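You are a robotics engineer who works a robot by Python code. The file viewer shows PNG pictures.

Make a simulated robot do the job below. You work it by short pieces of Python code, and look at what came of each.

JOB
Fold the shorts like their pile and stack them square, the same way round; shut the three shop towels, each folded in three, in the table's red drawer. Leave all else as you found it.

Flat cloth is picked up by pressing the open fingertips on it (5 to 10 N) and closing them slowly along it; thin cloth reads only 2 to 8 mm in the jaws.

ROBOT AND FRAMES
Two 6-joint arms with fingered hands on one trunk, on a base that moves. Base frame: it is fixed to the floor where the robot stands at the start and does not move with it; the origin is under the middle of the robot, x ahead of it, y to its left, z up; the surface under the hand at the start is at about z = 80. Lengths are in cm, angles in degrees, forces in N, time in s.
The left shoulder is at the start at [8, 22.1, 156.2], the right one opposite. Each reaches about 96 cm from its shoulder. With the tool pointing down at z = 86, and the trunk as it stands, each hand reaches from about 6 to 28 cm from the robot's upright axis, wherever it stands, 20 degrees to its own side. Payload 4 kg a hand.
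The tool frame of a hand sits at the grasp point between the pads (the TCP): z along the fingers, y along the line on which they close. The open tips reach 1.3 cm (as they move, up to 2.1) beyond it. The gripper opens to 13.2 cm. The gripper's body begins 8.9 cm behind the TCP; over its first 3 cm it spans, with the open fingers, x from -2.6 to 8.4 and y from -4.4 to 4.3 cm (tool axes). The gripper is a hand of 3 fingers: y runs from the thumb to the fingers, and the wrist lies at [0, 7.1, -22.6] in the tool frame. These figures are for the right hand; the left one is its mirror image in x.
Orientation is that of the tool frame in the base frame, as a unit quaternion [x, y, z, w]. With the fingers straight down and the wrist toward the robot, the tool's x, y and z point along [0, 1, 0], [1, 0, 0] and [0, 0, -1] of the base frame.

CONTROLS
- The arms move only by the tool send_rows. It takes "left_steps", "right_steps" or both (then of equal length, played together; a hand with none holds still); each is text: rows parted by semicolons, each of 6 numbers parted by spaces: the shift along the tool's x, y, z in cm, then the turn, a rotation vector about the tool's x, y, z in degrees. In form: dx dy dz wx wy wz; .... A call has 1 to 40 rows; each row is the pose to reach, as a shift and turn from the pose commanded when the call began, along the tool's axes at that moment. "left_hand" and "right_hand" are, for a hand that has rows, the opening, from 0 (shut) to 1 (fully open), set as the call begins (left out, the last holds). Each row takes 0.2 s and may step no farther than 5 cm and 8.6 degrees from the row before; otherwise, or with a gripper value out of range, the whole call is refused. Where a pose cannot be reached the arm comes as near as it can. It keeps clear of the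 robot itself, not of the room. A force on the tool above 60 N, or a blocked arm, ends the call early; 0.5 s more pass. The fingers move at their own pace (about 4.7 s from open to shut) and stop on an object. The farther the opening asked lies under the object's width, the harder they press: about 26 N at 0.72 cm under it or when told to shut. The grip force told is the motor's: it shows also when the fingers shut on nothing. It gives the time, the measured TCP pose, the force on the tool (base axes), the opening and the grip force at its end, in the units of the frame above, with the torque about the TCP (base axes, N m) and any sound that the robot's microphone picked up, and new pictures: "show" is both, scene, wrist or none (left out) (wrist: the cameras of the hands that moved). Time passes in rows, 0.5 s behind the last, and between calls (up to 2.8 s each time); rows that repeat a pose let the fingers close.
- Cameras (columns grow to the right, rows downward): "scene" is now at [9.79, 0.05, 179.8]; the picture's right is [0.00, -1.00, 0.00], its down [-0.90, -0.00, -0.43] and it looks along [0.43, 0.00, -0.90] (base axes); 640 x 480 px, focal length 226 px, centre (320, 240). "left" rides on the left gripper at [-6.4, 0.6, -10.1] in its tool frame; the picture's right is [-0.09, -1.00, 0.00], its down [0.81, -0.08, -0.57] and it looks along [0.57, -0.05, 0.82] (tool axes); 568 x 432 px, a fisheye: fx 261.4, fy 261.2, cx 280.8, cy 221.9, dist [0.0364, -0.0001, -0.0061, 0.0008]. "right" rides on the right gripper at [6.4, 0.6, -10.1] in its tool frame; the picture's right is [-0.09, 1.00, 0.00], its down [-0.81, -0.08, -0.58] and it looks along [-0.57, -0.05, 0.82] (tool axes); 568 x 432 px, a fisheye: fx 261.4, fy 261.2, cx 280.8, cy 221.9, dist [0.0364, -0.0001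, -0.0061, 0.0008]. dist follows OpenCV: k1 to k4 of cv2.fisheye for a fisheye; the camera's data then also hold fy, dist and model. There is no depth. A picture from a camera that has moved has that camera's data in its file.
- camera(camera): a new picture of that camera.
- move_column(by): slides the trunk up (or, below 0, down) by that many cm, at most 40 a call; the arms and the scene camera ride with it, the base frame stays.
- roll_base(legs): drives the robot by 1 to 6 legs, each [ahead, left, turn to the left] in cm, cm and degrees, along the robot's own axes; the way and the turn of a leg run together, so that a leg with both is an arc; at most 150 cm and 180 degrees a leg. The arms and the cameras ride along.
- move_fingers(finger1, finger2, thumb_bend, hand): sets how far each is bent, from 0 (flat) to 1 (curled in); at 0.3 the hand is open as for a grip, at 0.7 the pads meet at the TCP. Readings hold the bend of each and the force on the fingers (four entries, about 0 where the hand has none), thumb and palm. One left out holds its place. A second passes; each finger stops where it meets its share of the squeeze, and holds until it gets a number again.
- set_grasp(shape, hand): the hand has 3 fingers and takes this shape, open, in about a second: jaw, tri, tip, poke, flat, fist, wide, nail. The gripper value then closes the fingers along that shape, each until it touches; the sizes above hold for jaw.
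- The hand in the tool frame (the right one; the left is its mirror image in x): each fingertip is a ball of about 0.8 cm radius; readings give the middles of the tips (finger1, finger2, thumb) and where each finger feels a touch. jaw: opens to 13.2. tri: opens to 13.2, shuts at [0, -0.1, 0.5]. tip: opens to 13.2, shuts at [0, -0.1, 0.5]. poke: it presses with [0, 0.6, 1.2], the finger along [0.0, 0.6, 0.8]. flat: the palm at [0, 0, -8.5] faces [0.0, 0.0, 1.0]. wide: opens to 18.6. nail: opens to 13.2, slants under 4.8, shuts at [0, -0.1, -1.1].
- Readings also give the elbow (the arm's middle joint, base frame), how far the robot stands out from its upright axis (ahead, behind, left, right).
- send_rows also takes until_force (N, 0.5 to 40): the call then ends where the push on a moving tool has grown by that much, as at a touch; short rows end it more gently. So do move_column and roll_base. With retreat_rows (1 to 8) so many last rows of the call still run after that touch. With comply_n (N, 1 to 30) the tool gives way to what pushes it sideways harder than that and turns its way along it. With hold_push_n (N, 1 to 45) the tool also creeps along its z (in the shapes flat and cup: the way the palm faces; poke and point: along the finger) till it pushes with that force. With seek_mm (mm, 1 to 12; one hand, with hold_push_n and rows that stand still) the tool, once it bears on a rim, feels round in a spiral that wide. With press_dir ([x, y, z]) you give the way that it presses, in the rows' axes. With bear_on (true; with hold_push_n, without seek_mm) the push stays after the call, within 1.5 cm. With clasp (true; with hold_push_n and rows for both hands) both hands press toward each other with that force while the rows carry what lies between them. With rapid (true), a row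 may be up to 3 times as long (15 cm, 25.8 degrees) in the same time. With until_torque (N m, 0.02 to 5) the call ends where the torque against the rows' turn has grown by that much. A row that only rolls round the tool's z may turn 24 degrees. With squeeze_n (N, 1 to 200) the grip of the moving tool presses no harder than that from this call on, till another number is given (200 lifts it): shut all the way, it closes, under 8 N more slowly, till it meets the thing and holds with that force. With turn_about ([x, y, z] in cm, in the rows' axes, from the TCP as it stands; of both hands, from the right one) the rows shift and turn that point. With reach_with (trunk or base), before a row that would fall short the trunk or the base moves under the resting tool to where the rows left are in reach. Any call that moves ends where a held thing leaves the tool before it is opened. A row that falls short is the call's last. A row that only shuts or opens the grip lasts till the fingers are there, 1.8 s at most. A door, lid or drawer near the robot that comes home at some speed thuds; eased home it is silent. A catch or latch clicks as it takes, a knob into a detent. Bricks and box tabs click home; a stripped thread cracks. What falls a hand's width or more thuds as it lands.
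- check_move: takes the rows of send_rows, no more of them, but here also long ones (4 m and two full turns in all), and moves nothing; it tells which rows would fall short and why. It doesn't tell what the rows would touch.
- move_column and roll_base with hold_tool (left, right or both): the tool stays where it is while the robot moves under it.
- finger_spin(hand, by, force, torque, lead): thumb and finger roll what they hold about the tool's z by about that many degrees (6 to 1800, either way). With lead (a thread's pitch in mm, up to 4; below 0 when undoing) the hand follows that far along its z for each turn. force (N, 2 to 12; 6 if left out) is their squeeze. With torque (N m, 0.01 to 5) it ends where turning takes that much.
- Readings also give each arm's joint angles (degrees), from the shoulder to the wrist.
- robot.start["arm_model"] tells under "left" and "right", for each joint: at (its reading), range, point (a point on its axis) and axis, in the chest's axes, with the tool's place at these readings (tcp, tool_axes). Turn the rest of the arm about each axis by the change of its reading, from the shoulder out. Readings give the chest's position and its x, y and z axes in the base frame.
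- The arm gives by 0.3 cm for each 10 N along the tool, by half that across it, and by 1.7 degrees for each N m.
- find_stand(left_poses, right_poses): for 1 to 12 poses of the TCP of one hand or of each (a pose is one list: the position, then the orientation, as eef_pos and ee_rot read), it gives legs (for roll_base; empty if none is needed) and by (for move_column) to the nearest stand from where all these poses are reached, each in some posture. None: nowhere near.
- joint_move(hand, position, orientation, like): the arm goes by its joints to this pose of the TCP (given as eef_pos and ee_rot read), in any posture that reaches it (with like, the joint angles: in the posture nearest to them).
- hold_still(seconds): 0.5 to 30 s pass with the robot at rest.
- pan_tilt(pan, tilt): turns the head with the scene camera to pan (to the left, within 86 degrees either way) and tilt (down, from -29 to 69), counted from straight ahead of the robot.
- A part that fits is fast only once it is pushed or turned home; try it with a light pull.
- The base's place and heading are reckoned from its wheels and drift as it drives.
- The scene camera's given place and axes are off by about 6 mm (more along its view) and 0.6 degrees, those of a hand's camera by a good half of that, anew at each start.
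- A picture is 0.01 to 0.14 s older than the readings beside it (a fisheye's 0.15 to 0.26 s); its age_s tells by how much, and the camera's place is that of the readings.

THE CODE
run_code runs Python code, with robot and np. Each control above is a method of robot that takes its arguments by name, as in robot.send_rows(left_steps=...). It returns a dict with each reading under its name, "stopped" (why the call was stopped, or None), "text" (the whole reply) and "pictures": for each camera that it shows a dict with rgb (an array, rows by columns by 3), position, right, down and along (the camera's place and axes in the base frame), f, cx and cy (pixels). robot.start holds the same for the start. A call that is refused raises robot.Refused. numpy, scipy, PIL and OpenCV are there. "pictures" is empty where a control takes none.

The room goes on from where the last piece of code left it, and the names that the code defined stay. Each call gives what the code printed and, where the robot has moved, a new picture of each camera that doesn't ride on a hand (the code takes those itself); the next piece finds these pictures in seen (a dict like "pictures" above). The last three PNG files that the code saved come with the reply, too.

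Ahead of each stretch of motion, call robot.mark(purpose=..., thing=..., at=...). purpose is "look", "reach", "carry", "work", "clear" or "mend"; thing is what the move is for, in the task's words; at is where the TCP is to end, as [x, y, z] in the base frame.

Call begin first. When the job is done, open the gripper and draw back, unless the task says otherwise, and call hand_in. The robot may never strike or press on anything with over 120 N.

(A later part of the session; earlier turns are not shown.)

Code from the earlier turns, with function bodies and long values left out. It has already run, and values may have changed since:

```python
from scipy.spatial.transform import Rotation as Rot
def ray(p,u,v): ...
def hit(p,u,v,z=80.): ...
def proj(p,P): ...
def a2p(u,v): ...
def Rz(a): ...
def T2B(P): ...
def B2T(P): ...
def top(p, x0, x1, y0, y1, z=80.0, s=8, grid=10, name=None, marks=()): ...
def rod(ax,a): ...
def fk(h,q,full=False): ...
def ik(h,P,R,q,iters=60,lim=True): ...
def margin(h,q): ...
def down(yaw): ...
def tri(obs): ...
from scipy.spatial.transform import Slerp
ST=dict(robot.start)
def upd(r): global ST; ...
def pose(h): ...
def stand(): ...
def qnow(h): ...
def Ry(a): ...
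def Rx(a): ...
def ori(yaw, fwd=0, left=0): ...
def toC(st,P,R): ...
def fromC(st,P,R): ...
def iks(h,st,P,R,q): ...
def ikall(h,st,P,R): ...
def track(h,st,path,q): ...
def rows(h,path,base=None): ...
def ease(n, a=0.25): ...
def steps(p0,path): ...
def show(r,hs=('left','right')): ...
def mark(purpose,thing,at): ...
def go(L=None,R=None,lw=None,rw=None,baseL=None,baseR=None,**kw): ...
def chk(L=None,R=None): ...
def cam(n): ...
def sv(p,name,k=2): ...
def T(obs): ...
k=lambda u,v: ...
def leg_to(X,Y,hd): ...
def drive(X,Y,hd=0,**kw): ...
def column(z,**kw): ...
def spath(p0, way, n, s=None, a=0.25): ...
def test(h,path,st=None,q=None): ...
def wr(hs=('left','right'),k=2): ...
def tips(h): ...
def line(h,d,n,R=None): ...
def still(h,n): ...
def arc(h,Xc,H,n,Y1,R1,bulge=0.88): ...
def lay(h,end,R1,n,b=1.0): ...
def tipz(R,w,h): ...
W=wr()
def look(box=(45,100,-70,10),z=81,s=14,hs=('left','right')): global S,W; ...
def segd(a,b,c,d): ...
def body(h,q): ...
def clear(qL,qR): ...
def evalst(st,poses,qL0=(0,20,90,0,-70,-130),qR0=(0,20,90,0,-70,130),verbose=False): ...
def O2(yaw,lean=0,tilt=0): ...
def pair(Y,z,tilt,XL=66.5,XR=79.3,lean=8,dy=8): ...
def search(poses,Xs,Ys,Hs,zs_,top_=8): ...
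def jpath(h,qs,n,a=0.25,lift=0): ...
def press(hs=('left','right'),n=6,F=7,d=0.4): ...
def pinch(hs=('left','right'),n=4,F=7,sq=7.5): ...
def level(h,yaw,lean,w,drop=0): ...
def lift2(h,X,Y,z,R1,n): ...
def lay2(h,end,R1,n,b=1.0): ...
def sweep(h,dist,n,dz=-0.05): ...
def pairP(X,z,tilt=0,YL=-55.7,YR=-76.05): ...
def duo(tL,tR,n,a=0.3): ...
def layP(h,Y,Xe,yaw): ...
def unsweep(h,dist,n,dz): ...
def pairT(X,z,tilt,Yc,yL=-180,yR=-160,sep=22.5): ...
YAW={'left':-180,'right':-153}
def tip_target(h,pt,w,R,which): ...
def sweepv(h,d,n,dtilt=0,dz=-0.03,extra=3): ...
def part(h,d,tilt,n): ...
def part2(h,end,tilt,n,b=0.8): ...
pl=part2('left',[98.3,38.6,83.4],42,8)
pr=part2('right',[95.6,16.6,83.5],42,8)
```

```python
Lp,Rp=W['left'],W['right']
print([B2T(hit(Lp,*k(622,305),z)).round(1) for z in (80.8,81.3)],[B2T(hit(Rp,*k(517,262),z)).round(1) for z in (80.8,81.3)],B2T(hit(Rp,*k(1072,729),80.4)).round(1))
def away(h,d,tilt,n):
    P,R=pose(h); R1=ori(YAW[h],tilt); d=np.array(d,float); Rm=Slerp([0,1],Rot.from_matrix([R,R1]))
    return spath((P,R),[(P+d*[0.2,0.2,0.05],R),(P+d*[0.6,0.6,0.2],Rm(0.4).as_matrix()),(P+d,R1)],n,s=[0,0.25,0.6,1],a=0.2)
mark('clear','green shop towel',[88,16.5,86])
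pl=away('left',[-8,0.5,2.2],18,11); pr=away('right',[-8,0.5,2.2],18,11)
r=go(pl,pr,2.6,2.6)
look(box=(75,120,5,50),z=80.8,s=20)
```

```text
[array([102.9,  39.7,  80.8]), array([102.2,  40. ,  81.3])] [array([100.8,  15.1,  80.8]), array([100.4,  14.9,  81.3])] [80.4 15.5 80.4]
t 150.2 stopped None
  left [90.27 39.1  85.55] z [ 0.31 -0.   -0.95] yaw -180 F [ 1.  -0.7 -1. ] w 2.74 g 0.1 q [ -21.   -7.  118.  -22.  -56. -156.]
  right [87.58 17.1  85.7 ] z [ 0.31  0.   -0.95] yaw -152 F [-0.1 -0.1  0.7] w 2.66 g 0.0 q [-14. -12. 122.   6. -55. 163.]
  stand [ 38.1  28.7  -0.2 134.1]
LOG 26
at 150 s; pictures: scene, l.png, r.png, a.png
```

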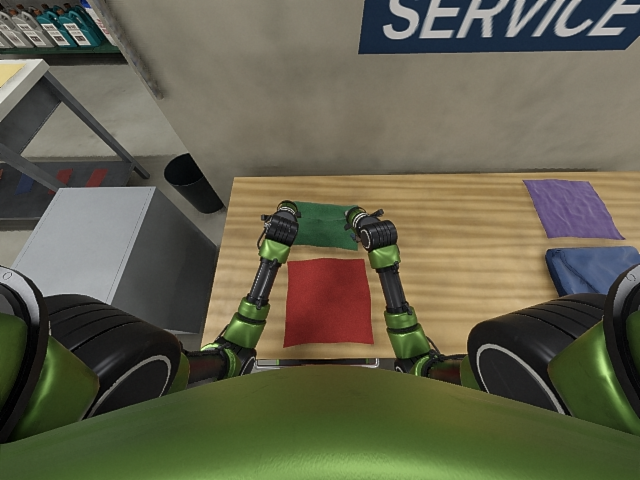

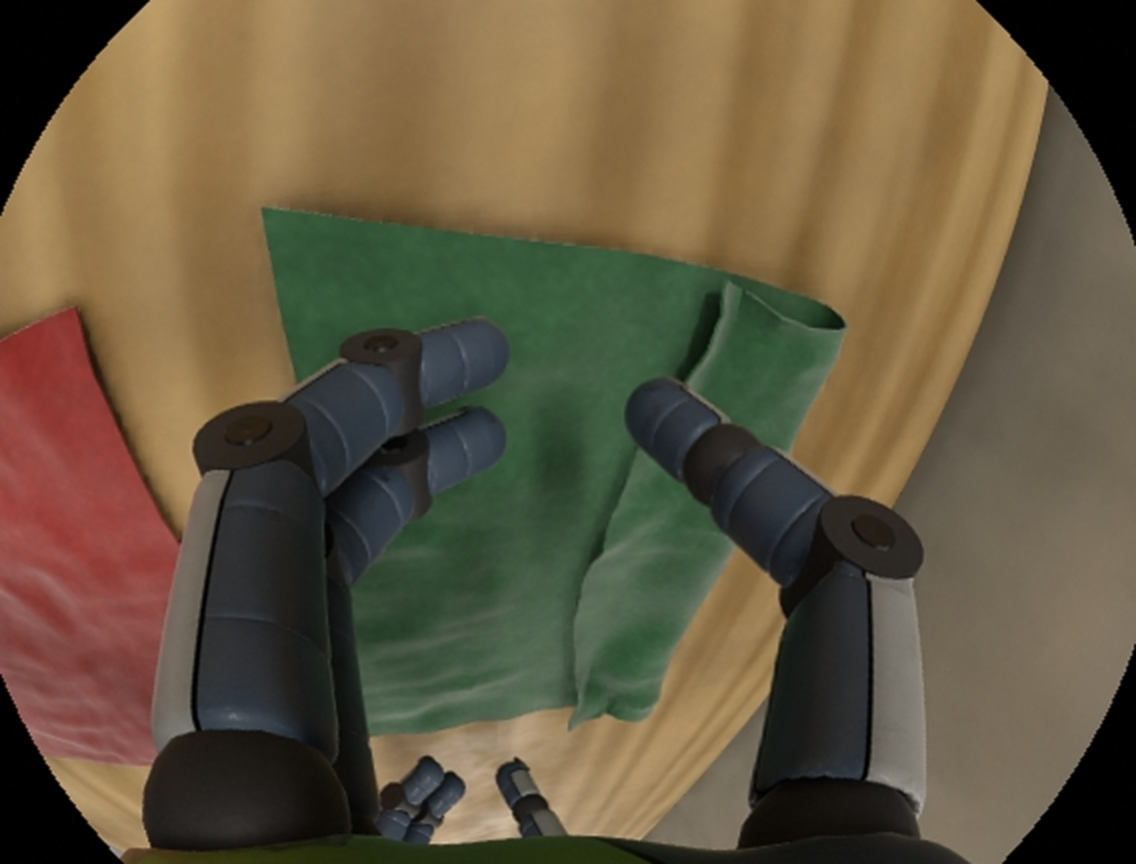

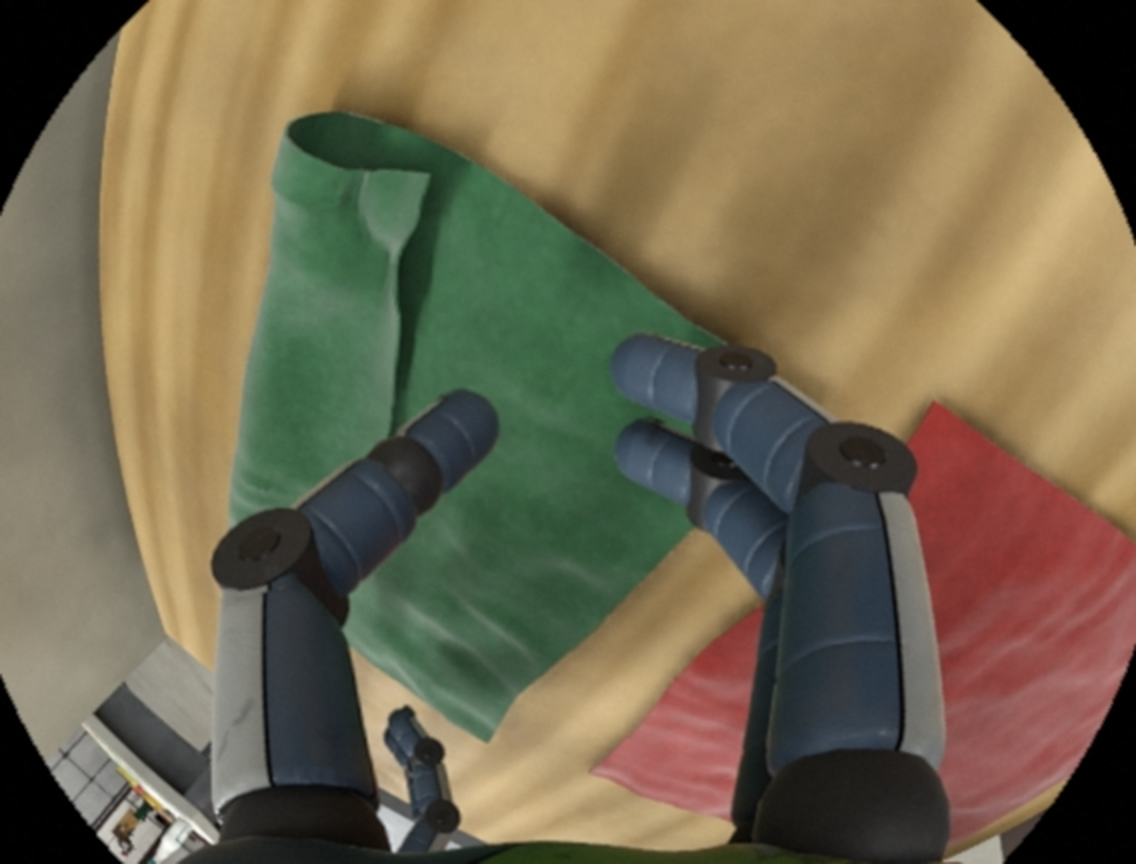

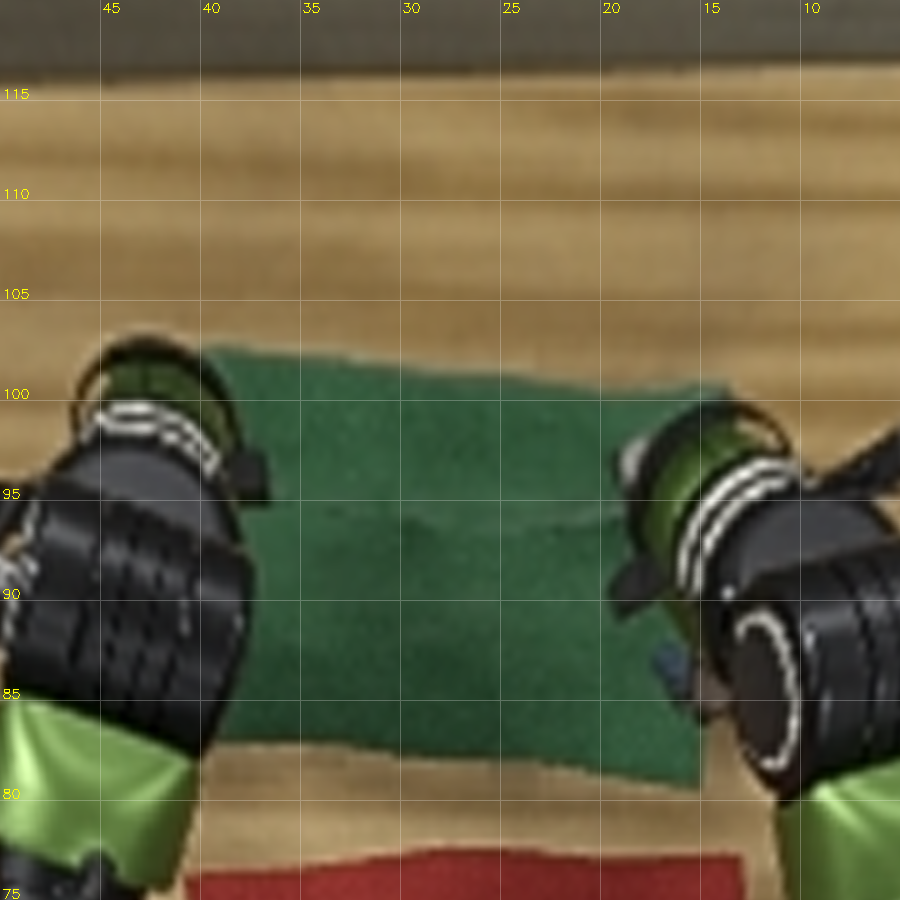

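```python
top(W['left'],75,110,8,48,z=80.6,s=24,grid=5,name='l.png'); top(W['right'],75,110,8,48,z=80.6,s=24,grid=5,name='r.png');
Lp,Rp=W['left'],W['right']
print('flap R corner',T([(Lp,*k(569,730)),(Rp,*k(430,174))]),'NL',T([(Lp,*k(261,207)),(Rp,*k(490,742))]),'loop R',T([(Lp,*k(652,715)),(Rp,*k(287,128))]))
```

```text
flap R corner (array([94.2, 13.8, 82.6]), np.float64(1.0)) NL (array([83.3, 43.4, 80.7]), np.float64(0.8)) loop R (array([99.7, 13.8, 83.1]), np.float64(2.7))
at 150 s; pictures: l.png, r.png
```

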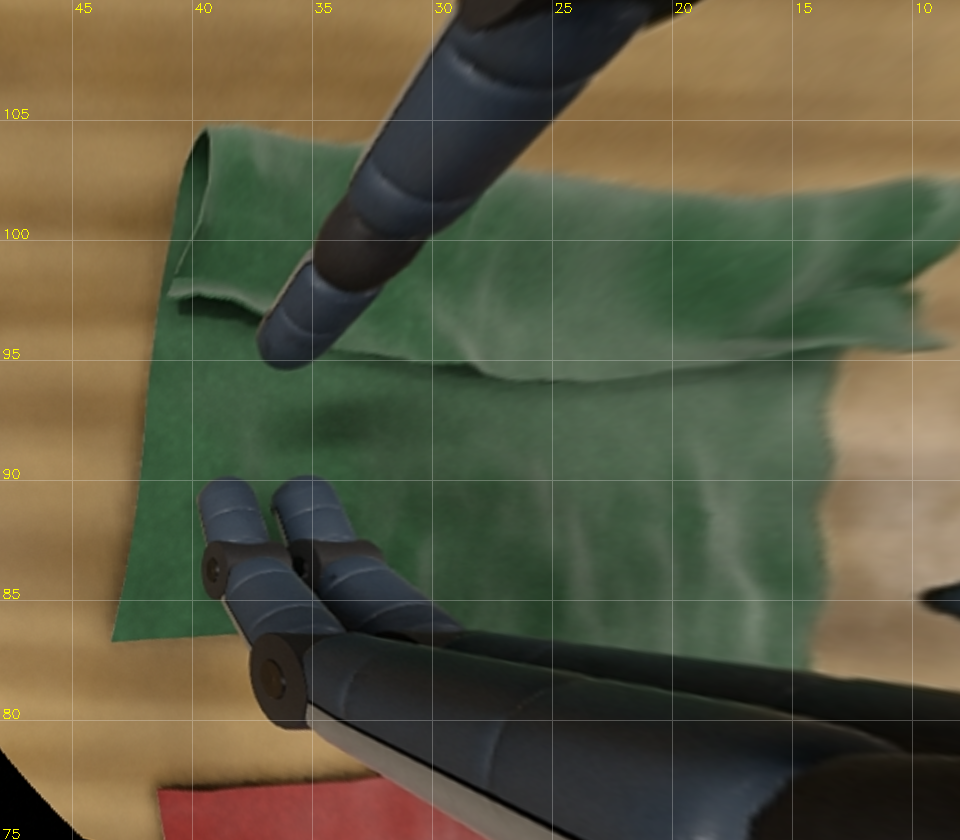

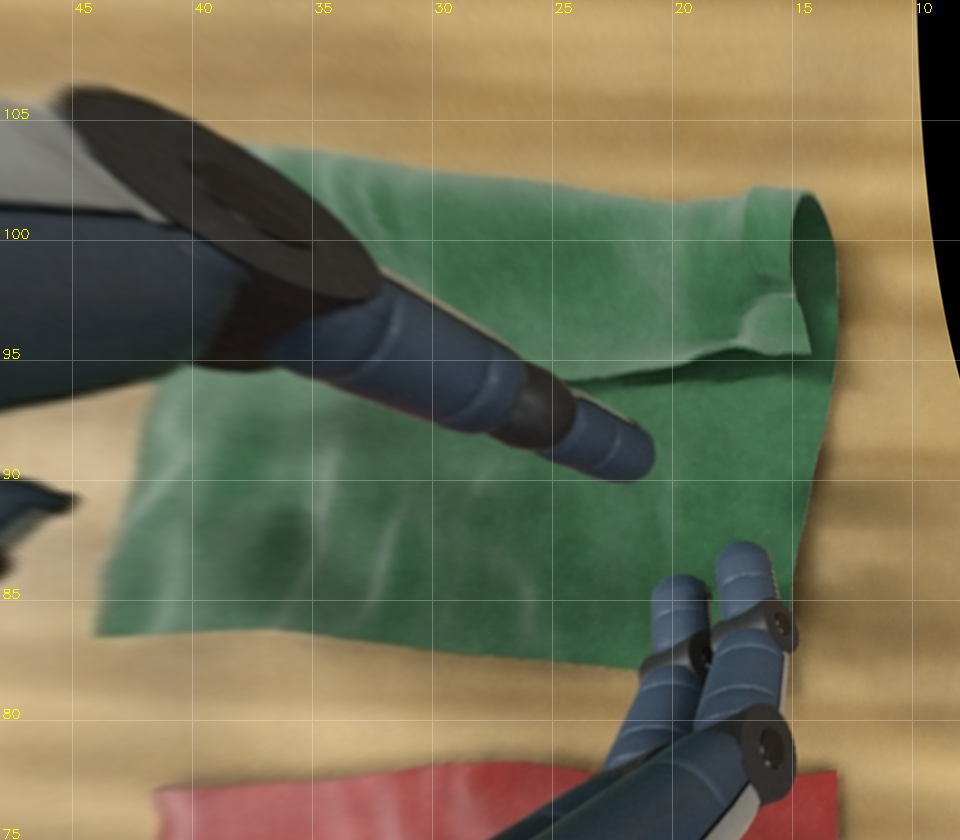

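```python
def tip_target2(h,pt,w,R):
    t=tipz(R,w,h)[:2]; off=t[np.argmin(t[:,0]+0.01*np.abs(t[:,1]))] if abs(t[0,0]-t[1,0])>0.3 else t.mean(0)
    return np.array([pt[0]-off[0],pt[1]-off[1],0.])
RV={h:ori(YAW[h]) for h in YAW}
gL=tip_target2('left',[83.6,40.2],2.7,RV['left'])+[0,0,82.2]
gR=tip_target2('right',[81.7,18.9],2.7,RV['right'])+[0,0,82.2]; print(gL,gR)
pl=spath(pose('left'),[(gL+[0.3,0,1.8],RV['left']),(gL,RV['left'])],7); pr=spath(pose('right'),[(gR+[0.3,0,1.8],RV['right']),(gR,RV['right'])],7)
test('left',pl); test('right',pr)
mark('reach','green shop towel',gR)
r=go(pl,pr)
r=press(n=5,F=6.5,d=0.55); print(tips('left'),tips('right'))
look(box=(75,120,5,50),z=80.8,s=20)
```

```text
[85.75 40.2  82.2 ] [84.16045263 18.80687175 82.2       ]
left err 0.01 margin 9 |j5|min 58 dq 5 end [ -18.   -4.  114.  -12.  -72. -162.] steps [1.3 4.1]
right err 0.01 margin 3 |j5|min 56 dq 5 end [-16.  -6. 116.   8. -71. 169.] steps [1.3 4.2]
t 152.0 stopped None
  left [85.7  40.19 82.31] z [ 0. -0. -1.] yaw -180 F [0.4 0.1 0.4] w 2.74 g 0.1 q [ -18.   -5.  115.  -12.  -72. -162.]
  right [84.14 18.81 82.21] z [ 0.  0. -1.] yaw -153 F [-0.   0.1 -0.5] w 2.66 g 0.1 q [-16.  -6. 117.   7. -71. 169.]
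  stand [ 38.1  28.7  -0.2 134.1]
t 153.7 stopped None
  left [85.69 40.16 81.51] z [ 0.01 -0.   -1.  ] yaw -180 F [-0.2  0.2  9. ] w 2.62 g 0.1 q [ -18.   -5.  114.  -12.  -71. -162.]
  right [84.17 18.83 81.54] z [ 0. -0. -1.] yaw -153 F [-0.8 -0.4  7.8] w 2.43 g 0.1 q [-16.  -6. 116.   7. -70. 169.]
  stand [ 38.   28.7  -0.2 134.1]
[[83.6  41.32 80.95]
 [83.59 38.97 81.06]
 [87.9  40.17 81.14]] [[82.86 16.79 81.08]
 [81.75 18.99 81.06]
 [86.1  19.79 81.04]]
LOG 27
at 154 s; pictures: scene, l.png, r.png, a.png
```

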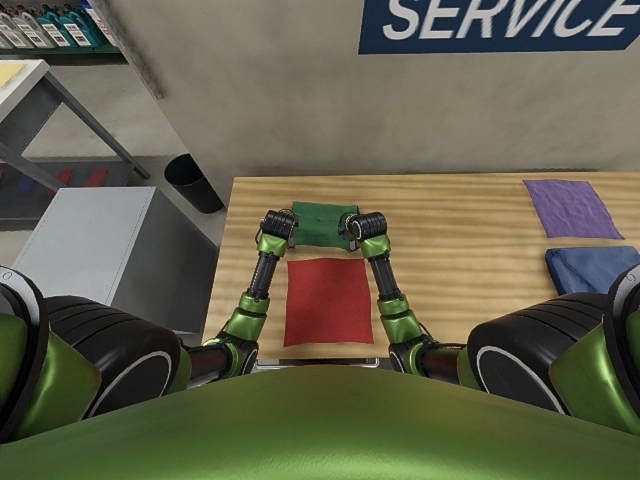

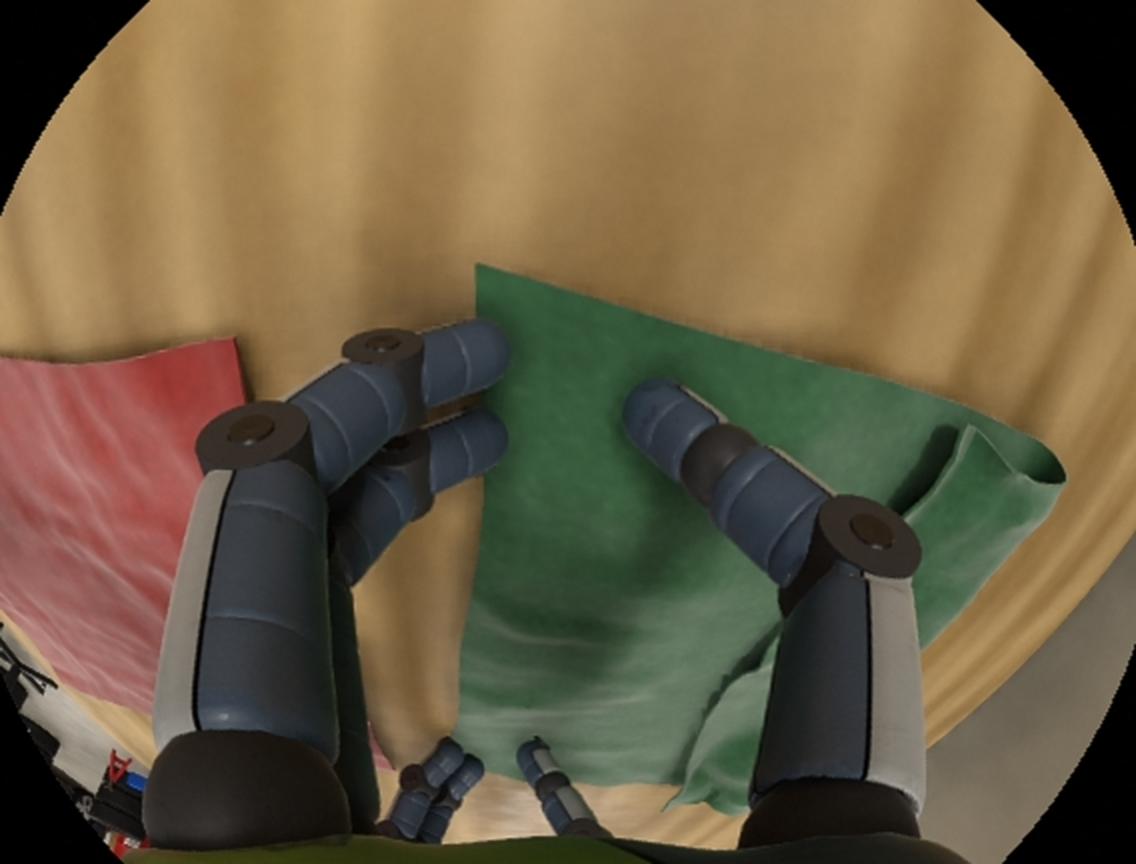

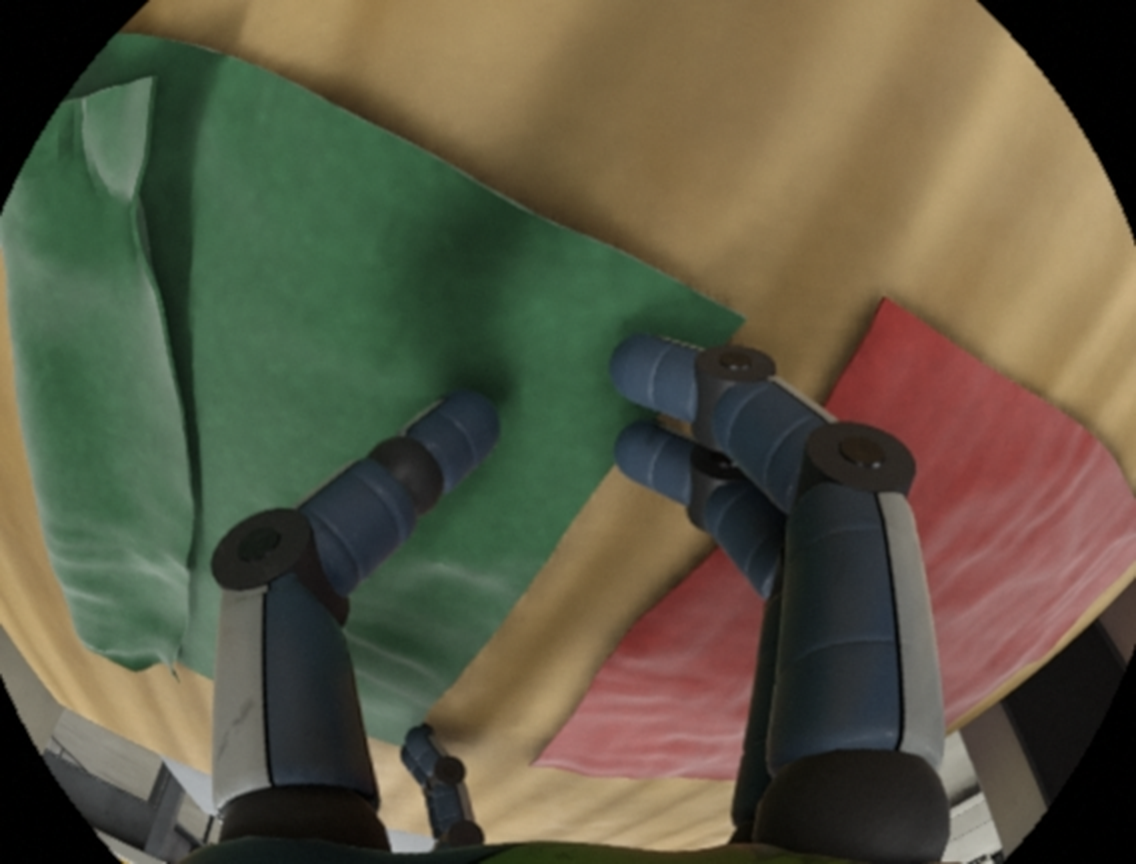

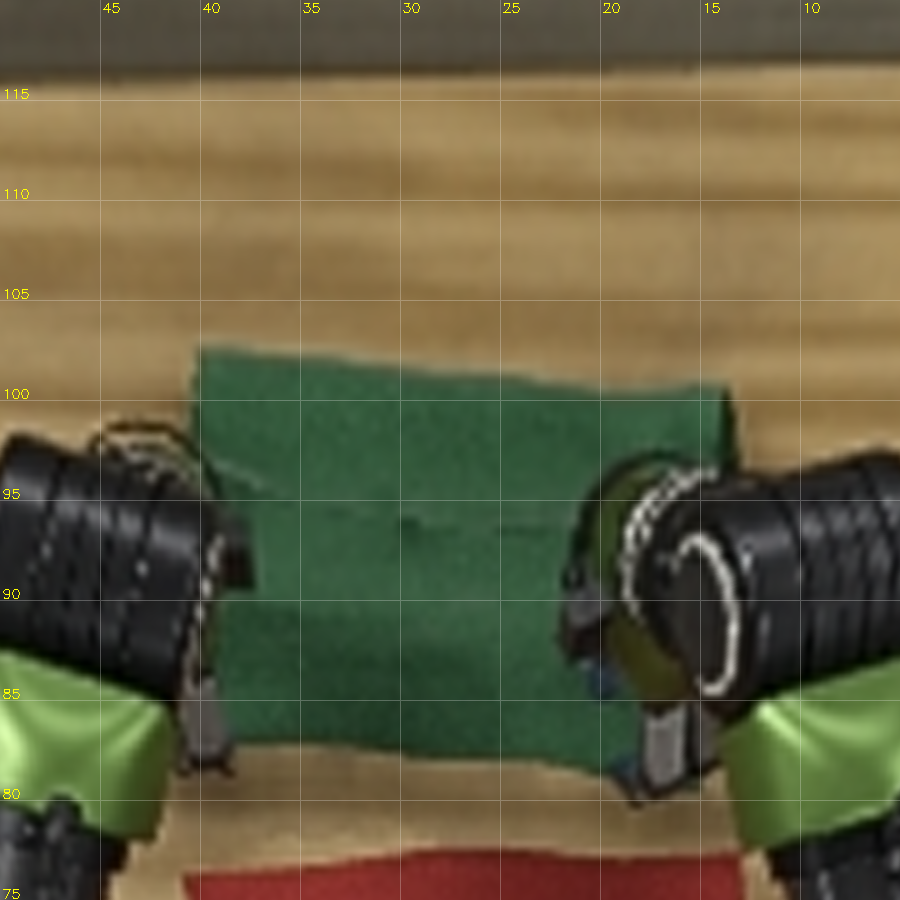

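```python
mark('work','green shop towel',[97.4,18,84.5])
r=go(sweepv('left',[1.35,0,0],6,0),sweepv('right',[1.25,0.1,0],6,0),0,0,hold_push_n=6.5,squeeze_n=20)
print(tips('left'),tips('right'))
look(box=(75,120,5,50),z=80.8,s=20)
```

```text
t 155.7 stopped None
  left [87.04 40.16 81.45] z [ 0. -0. -1.] yaw -180 F [-1.3 -1.2  3.8] w 0.0 g 20.3 q [ -17.   -3.  112.  -12.  -70. -162.]
  right [85.45 18.99 81.6 ] z [ 0.  0. -1.] yaw -153 F [-1.8  0.5  6.6] w 0.0 g 19.8 q [-16.  -4. 114.   8. -70. 168.]
  stand [ 38.   28.7  -0.2 134.1]
[[86.41 41.46 81.1 ]
 [86.72 38.96 80.97]
 [86.99 40.19 81.26]] [[85.36 17.57 81.04]
 [84.37 19.67 81.04]
 [86.19 19.36 81.2 ]]
LOG 28
at 156 s; pictures: scene, l.png, r.png, a.png
```

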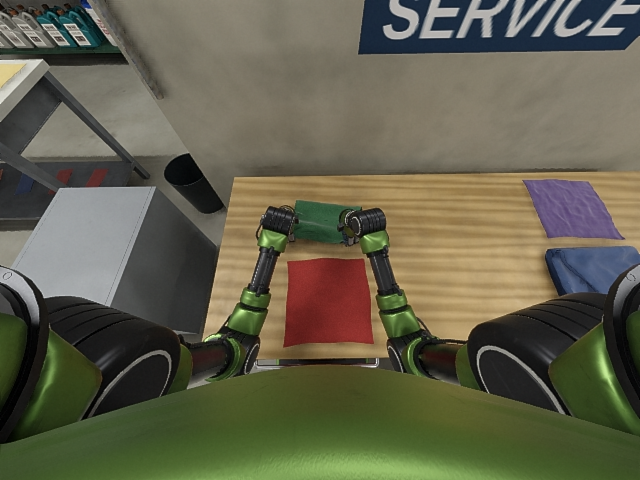

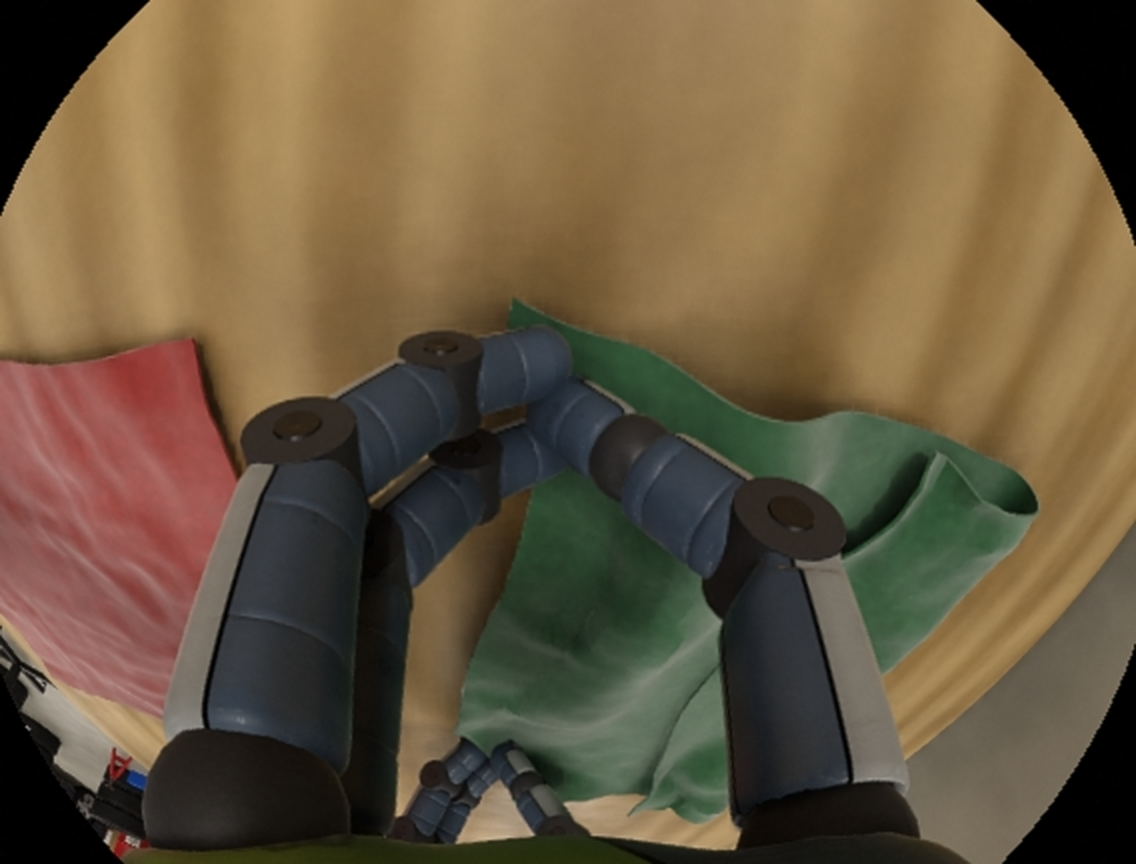

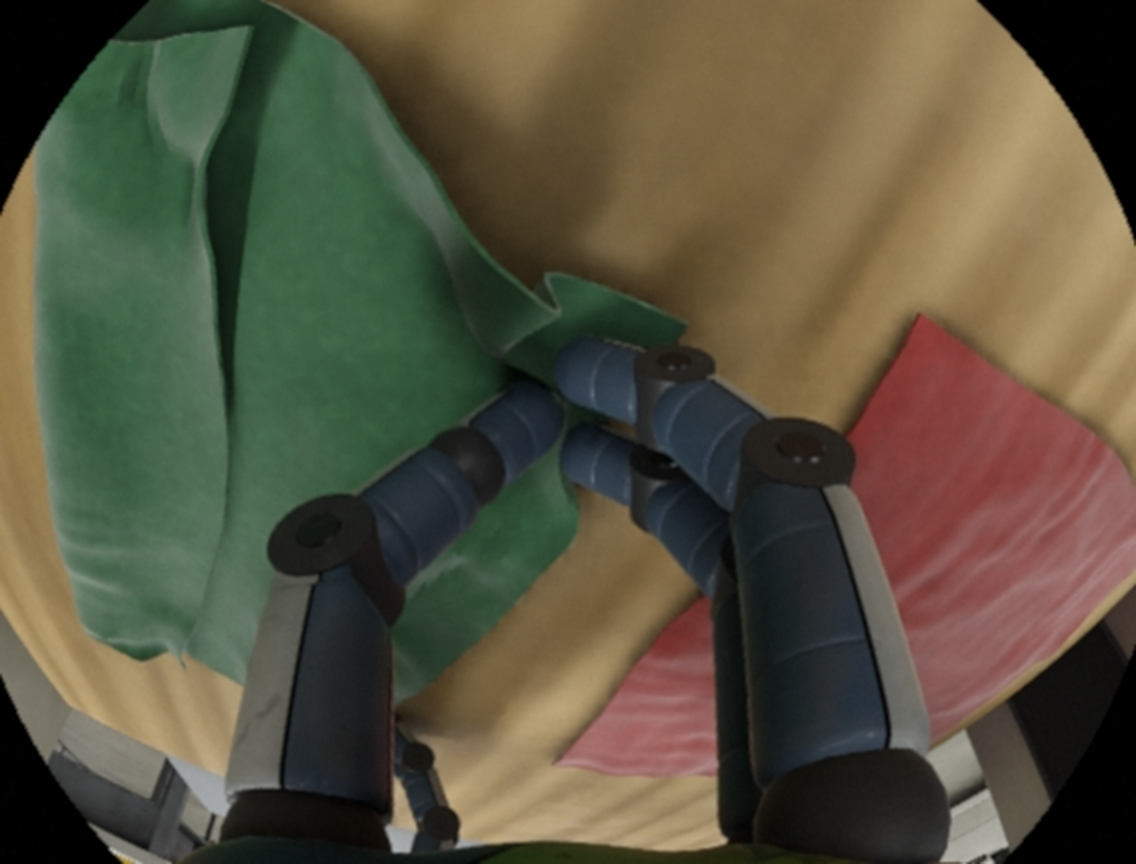

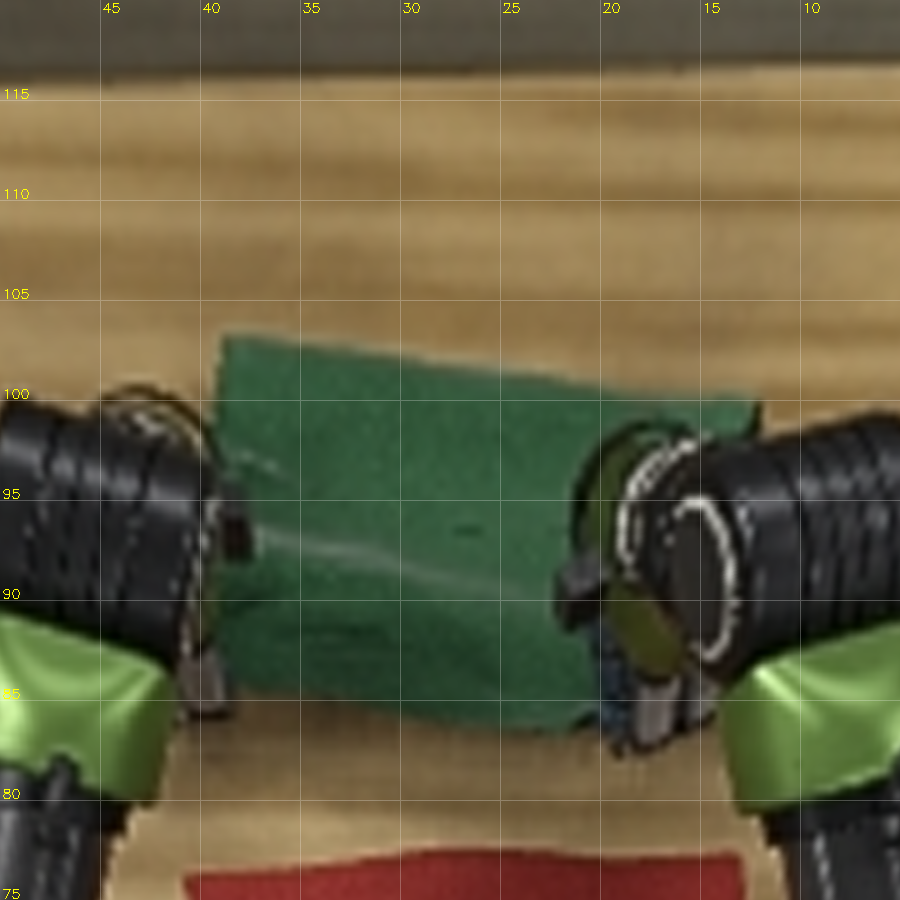

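```python
Lp=W['left']
for u,v in ((513,298),(530,490),(505,590),(650,350),(770,421),(850,411),(1039,505)): print(B2T(hit(Lp,*k(u,v),80.4)).round(2))
P,R=pose('left'); RLt=ori(-186,-2.2)
pl=spath(pose('left'),[(P+[0,0,0.9],R),(np.array([88.3,39.6,82.4]),RLt)],6,s=[0,0.35,1],a=0.15)
mark('mend','green shop towel',pl[-1][0])
r=go(pl,None,3.2); print(tips('left'))
look(box=(75,120,5,50),z=80.8,s=20,hs=('left',))
```

```text
[85.66 42.68 80.4 ]
[86.4  37.17 80.4 ]
[85.81 32.65 80.4 ]
[88.93 41.71 80.4 ]
[92.57 40.09 80.4 ]
[94.91 40.67 80.4 ]
[106.53  37.63  80.4 ]
t 157.3 stopped None
  left [88.3  39.62 82.23] z [-0.04 -0.   -1.  ] yaw 174 F [0.  0.4 0.8] w 3.18 g 0.1 q [ -16.    1.  110.   -6.  -74. -170.]
  stand [ 38.1  28.7  -0.2 134.1]
[[86.03 41.03 81.79]
 [85.78 38.72 81.88]
 [90.84 39.4  81.7 ]]
LOG 29
at 157 s; pictures: scene, l.png, a.png
```

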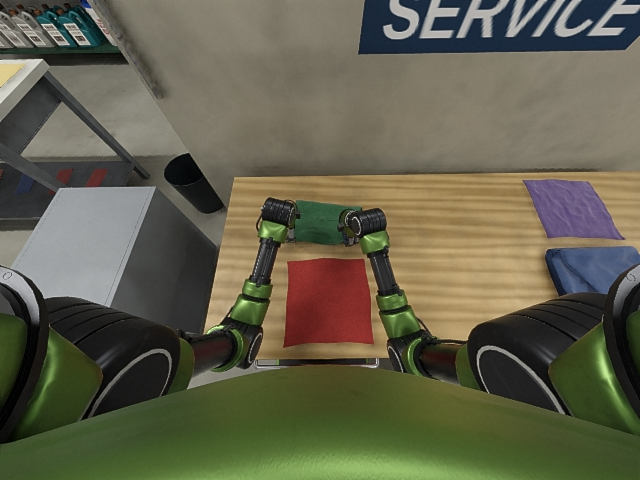

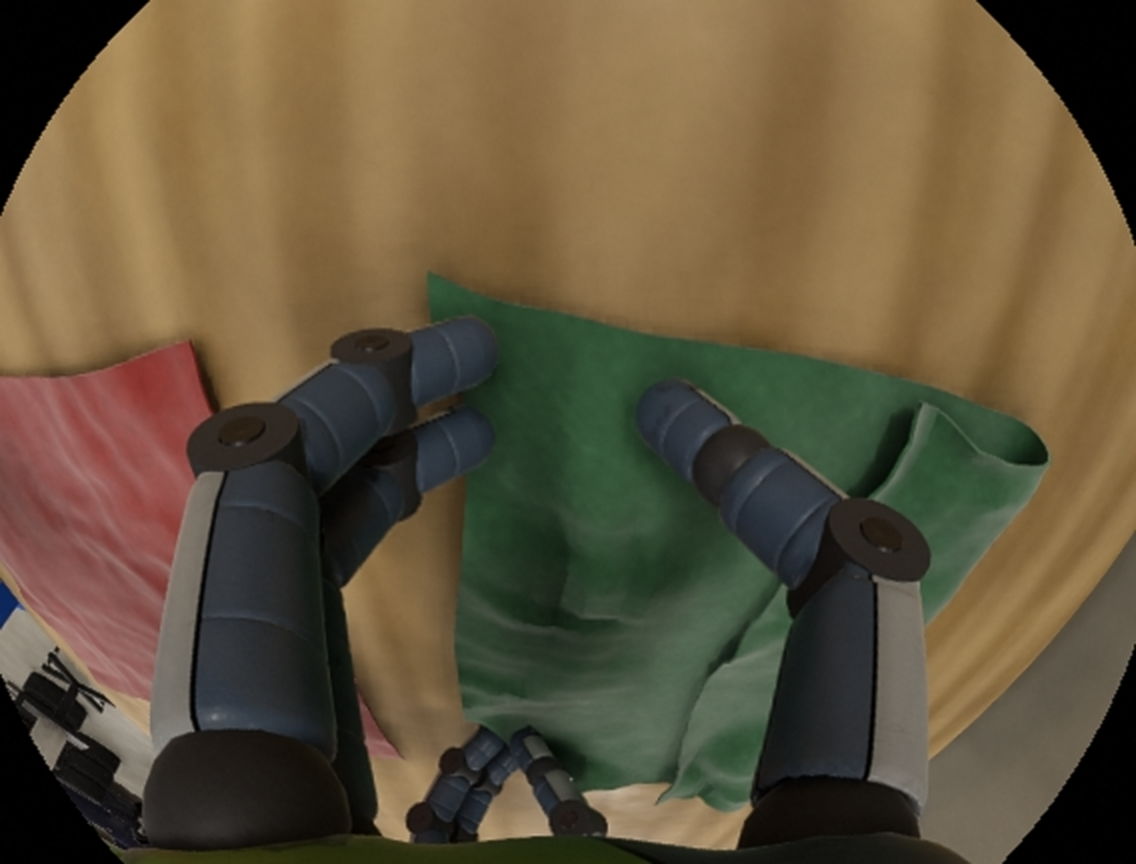

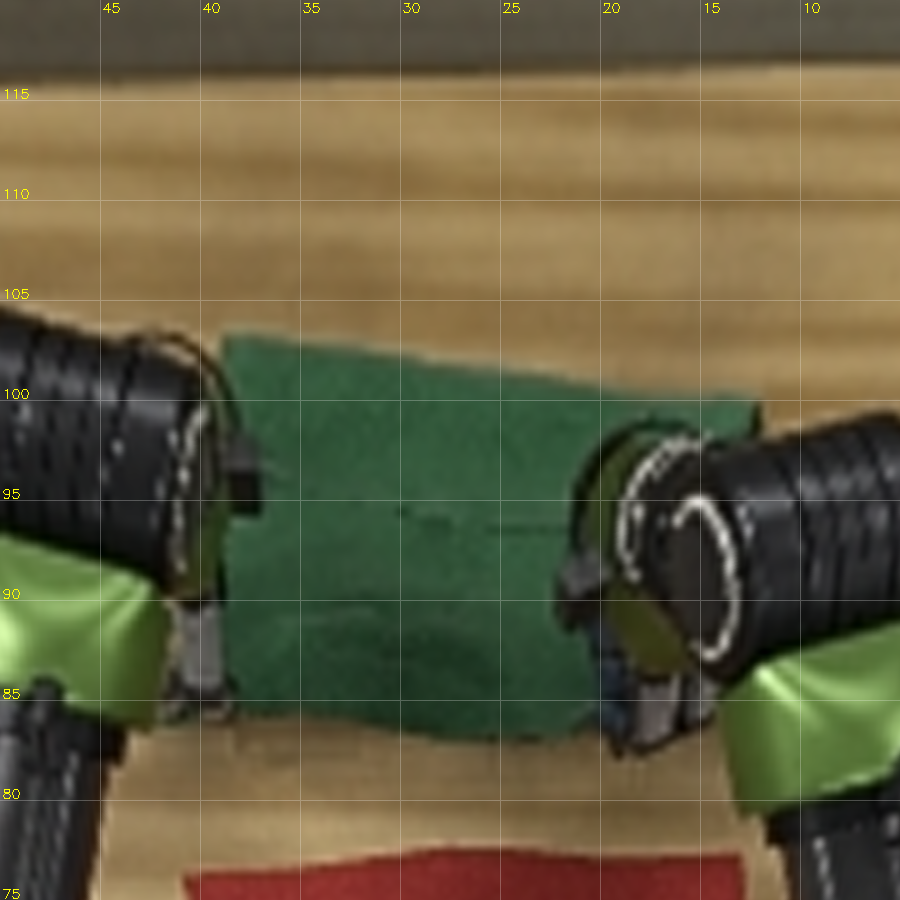

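```python
Lp=W['left']
for u,v in ((428,271),(437,390),(465,490),(457,600)): print(B2T(hit(Lp,*k(u,v),80.4)).round(2))
def wrench(h): return B2T(ST[h+'_ft_force']),B2T(ST[h+'_moment'])
def cop(h,w0):
    F,M=wrench(h); F=F-w0[0]; M=M-w0[1]; P,R=pose(h)
    # contact 1.25 cm under the TCP: M = r x F
    rz=-0.0125; rx=(rz*F[0]-M[1])/F[2]; ry=(M[0]+rz*F[1])/F[2]
    print(h,'F',F.round(1),'cop toward fingers (cm): %.2f'%(100*(rx*R[0,1]+ry*R[1,1])))
w0=wrench('left')
P,R=pose('left')
pl=[(P+[-0.3,0,-0.3],R),(P+[-0.5,0,-0.55],R)]+[(P+[-0.5,0,-0.6],R)]*4
r=go(pl,None,hold_push_n=8); cop('left',w0); print(tips('left'))
```

```text
[84.99 42.7  80.4 ]
[84.81 39.41 80.4 ]
[85.18 35.93 80.4 ]
[84.13 30.43 80.4 ]
t 158.7 stopped None
  left [87.99 39.62 81.58] z [-0.03 -0.   -1.  ] yaw 174 F [ 2.4 -0.1  9.1] w 3.17 g 0.1 q [ -16.   -0.  110.   -7.  -72. -170.]
  stand [ 38.   28.7  -0.2 134.1]
left F [ 2.3 -0.5  8.3] cop toward fingers (cm): -2.62
[[85.73 41.04 81.1 ]
 [85.47 38.72 81.2 ]
 [90.54 39.4  81.08]]
at 159 s; pictures: scene
```

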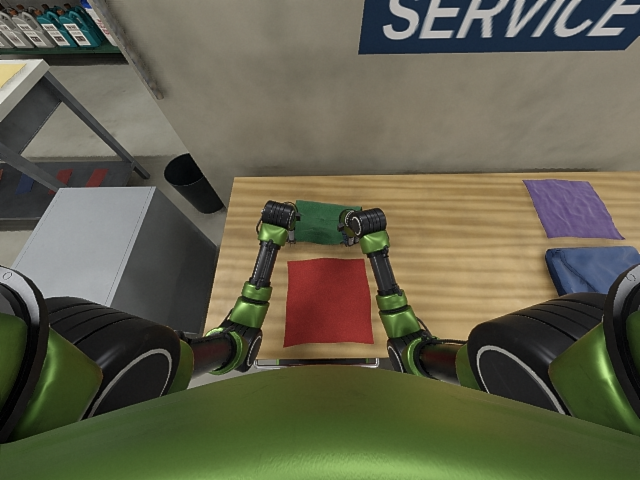

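```python
r=go(sweepv('left',[1.2,-0.1,0],7,0.7),None,0,hold_push_n=8,squeeze_n=20); cop('left',w0); print(tips('left'))
look(box=(75,120,5,50),z=80.8,s=20,hs=('left',))
```

```text
t 160.9 stopped None
  left [89.02 39.45 81.46] z [-0.03 -0.   -1.  ] yaw 174 F [-0.5 -1.   5.1] w 0.0 g 20.0 q [ -16.    1.  108.   -6.  -71. -170.]
  stand [ 38.   28.7  -0.2 134.1]
left F [-0.5 -1.5  4.3] cop toward fingers (cm): -2.09
[[89.   40.68 80.92]
 [88.73 38.31 81.05]
 [90.03 39.31 81.15]]
LOG 30
at 161 s; pictures: scene, l.png, a.png
```

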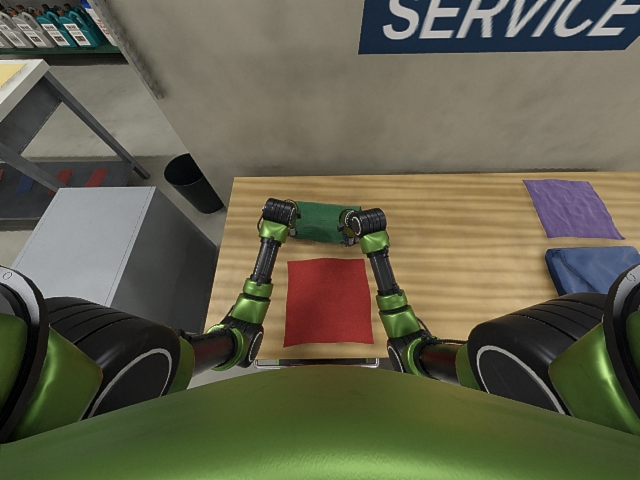

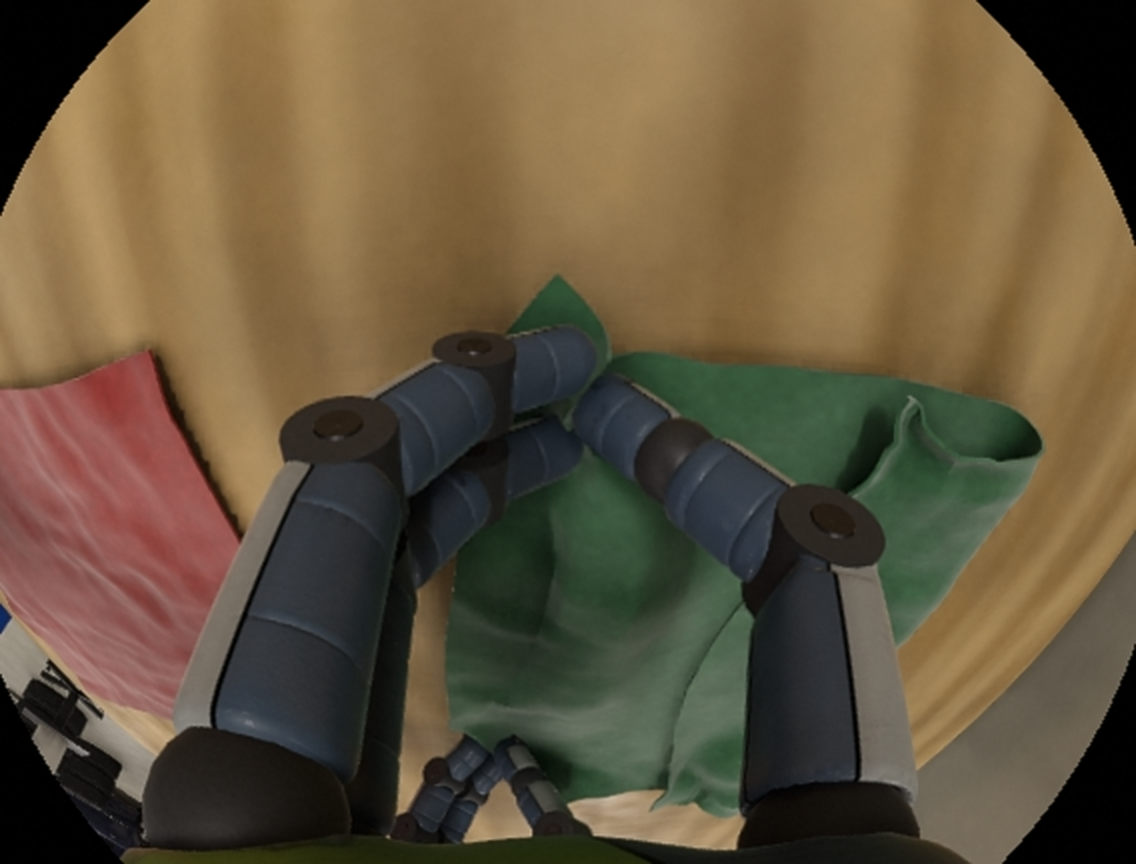

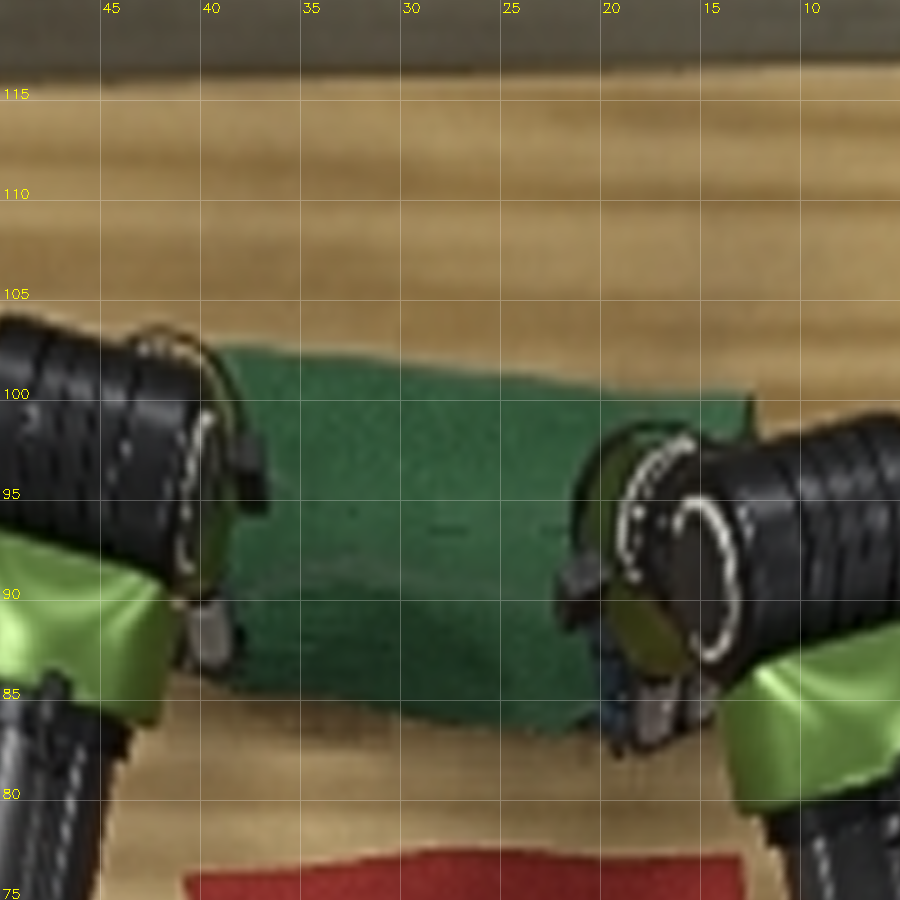

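```python
YAW['left']=-184
def foldarc(h,end,apex,tilt,n,yaw=None):
    P,R=pose(h); end=np.array(end,float); d=end-P; R1=ori(YAW[h] if yaw is None else yaw,tilt); Rm=Slerp([0,1],Rot.from_matrix([R,R1]))
    w=[(np.r_[P[:2]+d[:2]*0.12,P[2]+(apex-P[2])*0.5],0.18),(np.r_[P[:2]+d[:2]*0.55,apex],0.58),(end,1.0)]
    return spath((P,R),[(p,Rm(s).as_matrix()) for p,s in w],n,s=[0,0.22,0.6,1],a=0.22)
pl=foldarc('left',[97.3,38.5,84.4],85.4,-32,13); pr=foldarc('right',[96.9,17.9,84.5],86.3,-32,13,yaw=-152)
test('left',pl); test('right',pr)
mark('work','green shop towel',pr[-1][0])
r=go(pl,pr)
look(box=(75,120,5,50),z=80.8,s=20)
```

```text
left err 0.02 margin 0 |j5|min 72 dq 6 end [ -11.   34.   65.    1.  -91. -172.] steps [1.2 3.2]
right err 0.01 margin 3 |j5|min 71 dq 7 end [ -8.  34.  65.  17. -92. 167.] steps [1.6 3.3]
t 163.9 stopped None
  left [97.26 38.51 84.09] z [-0.53 -0.   -0.85] yaw 176 F [-0.8 -0.5  1.4] w 0.0 g 19.4 q [ -12.   33.   67.    1.  -92. -171.]
  right [96.88 17.83 84.23] z [-0.53 -0.   -0.85] yaw -148 F [ 0.1  1.4 -2.4] w 0.0 g 19.6 q [ -8.  33.  67.  17. -93. 167.]
  stand [ 38.4  28.7  -0.2 134.1]
LOG 31
at 164 s; pictures: scene, l.png, r.png, a.png
```

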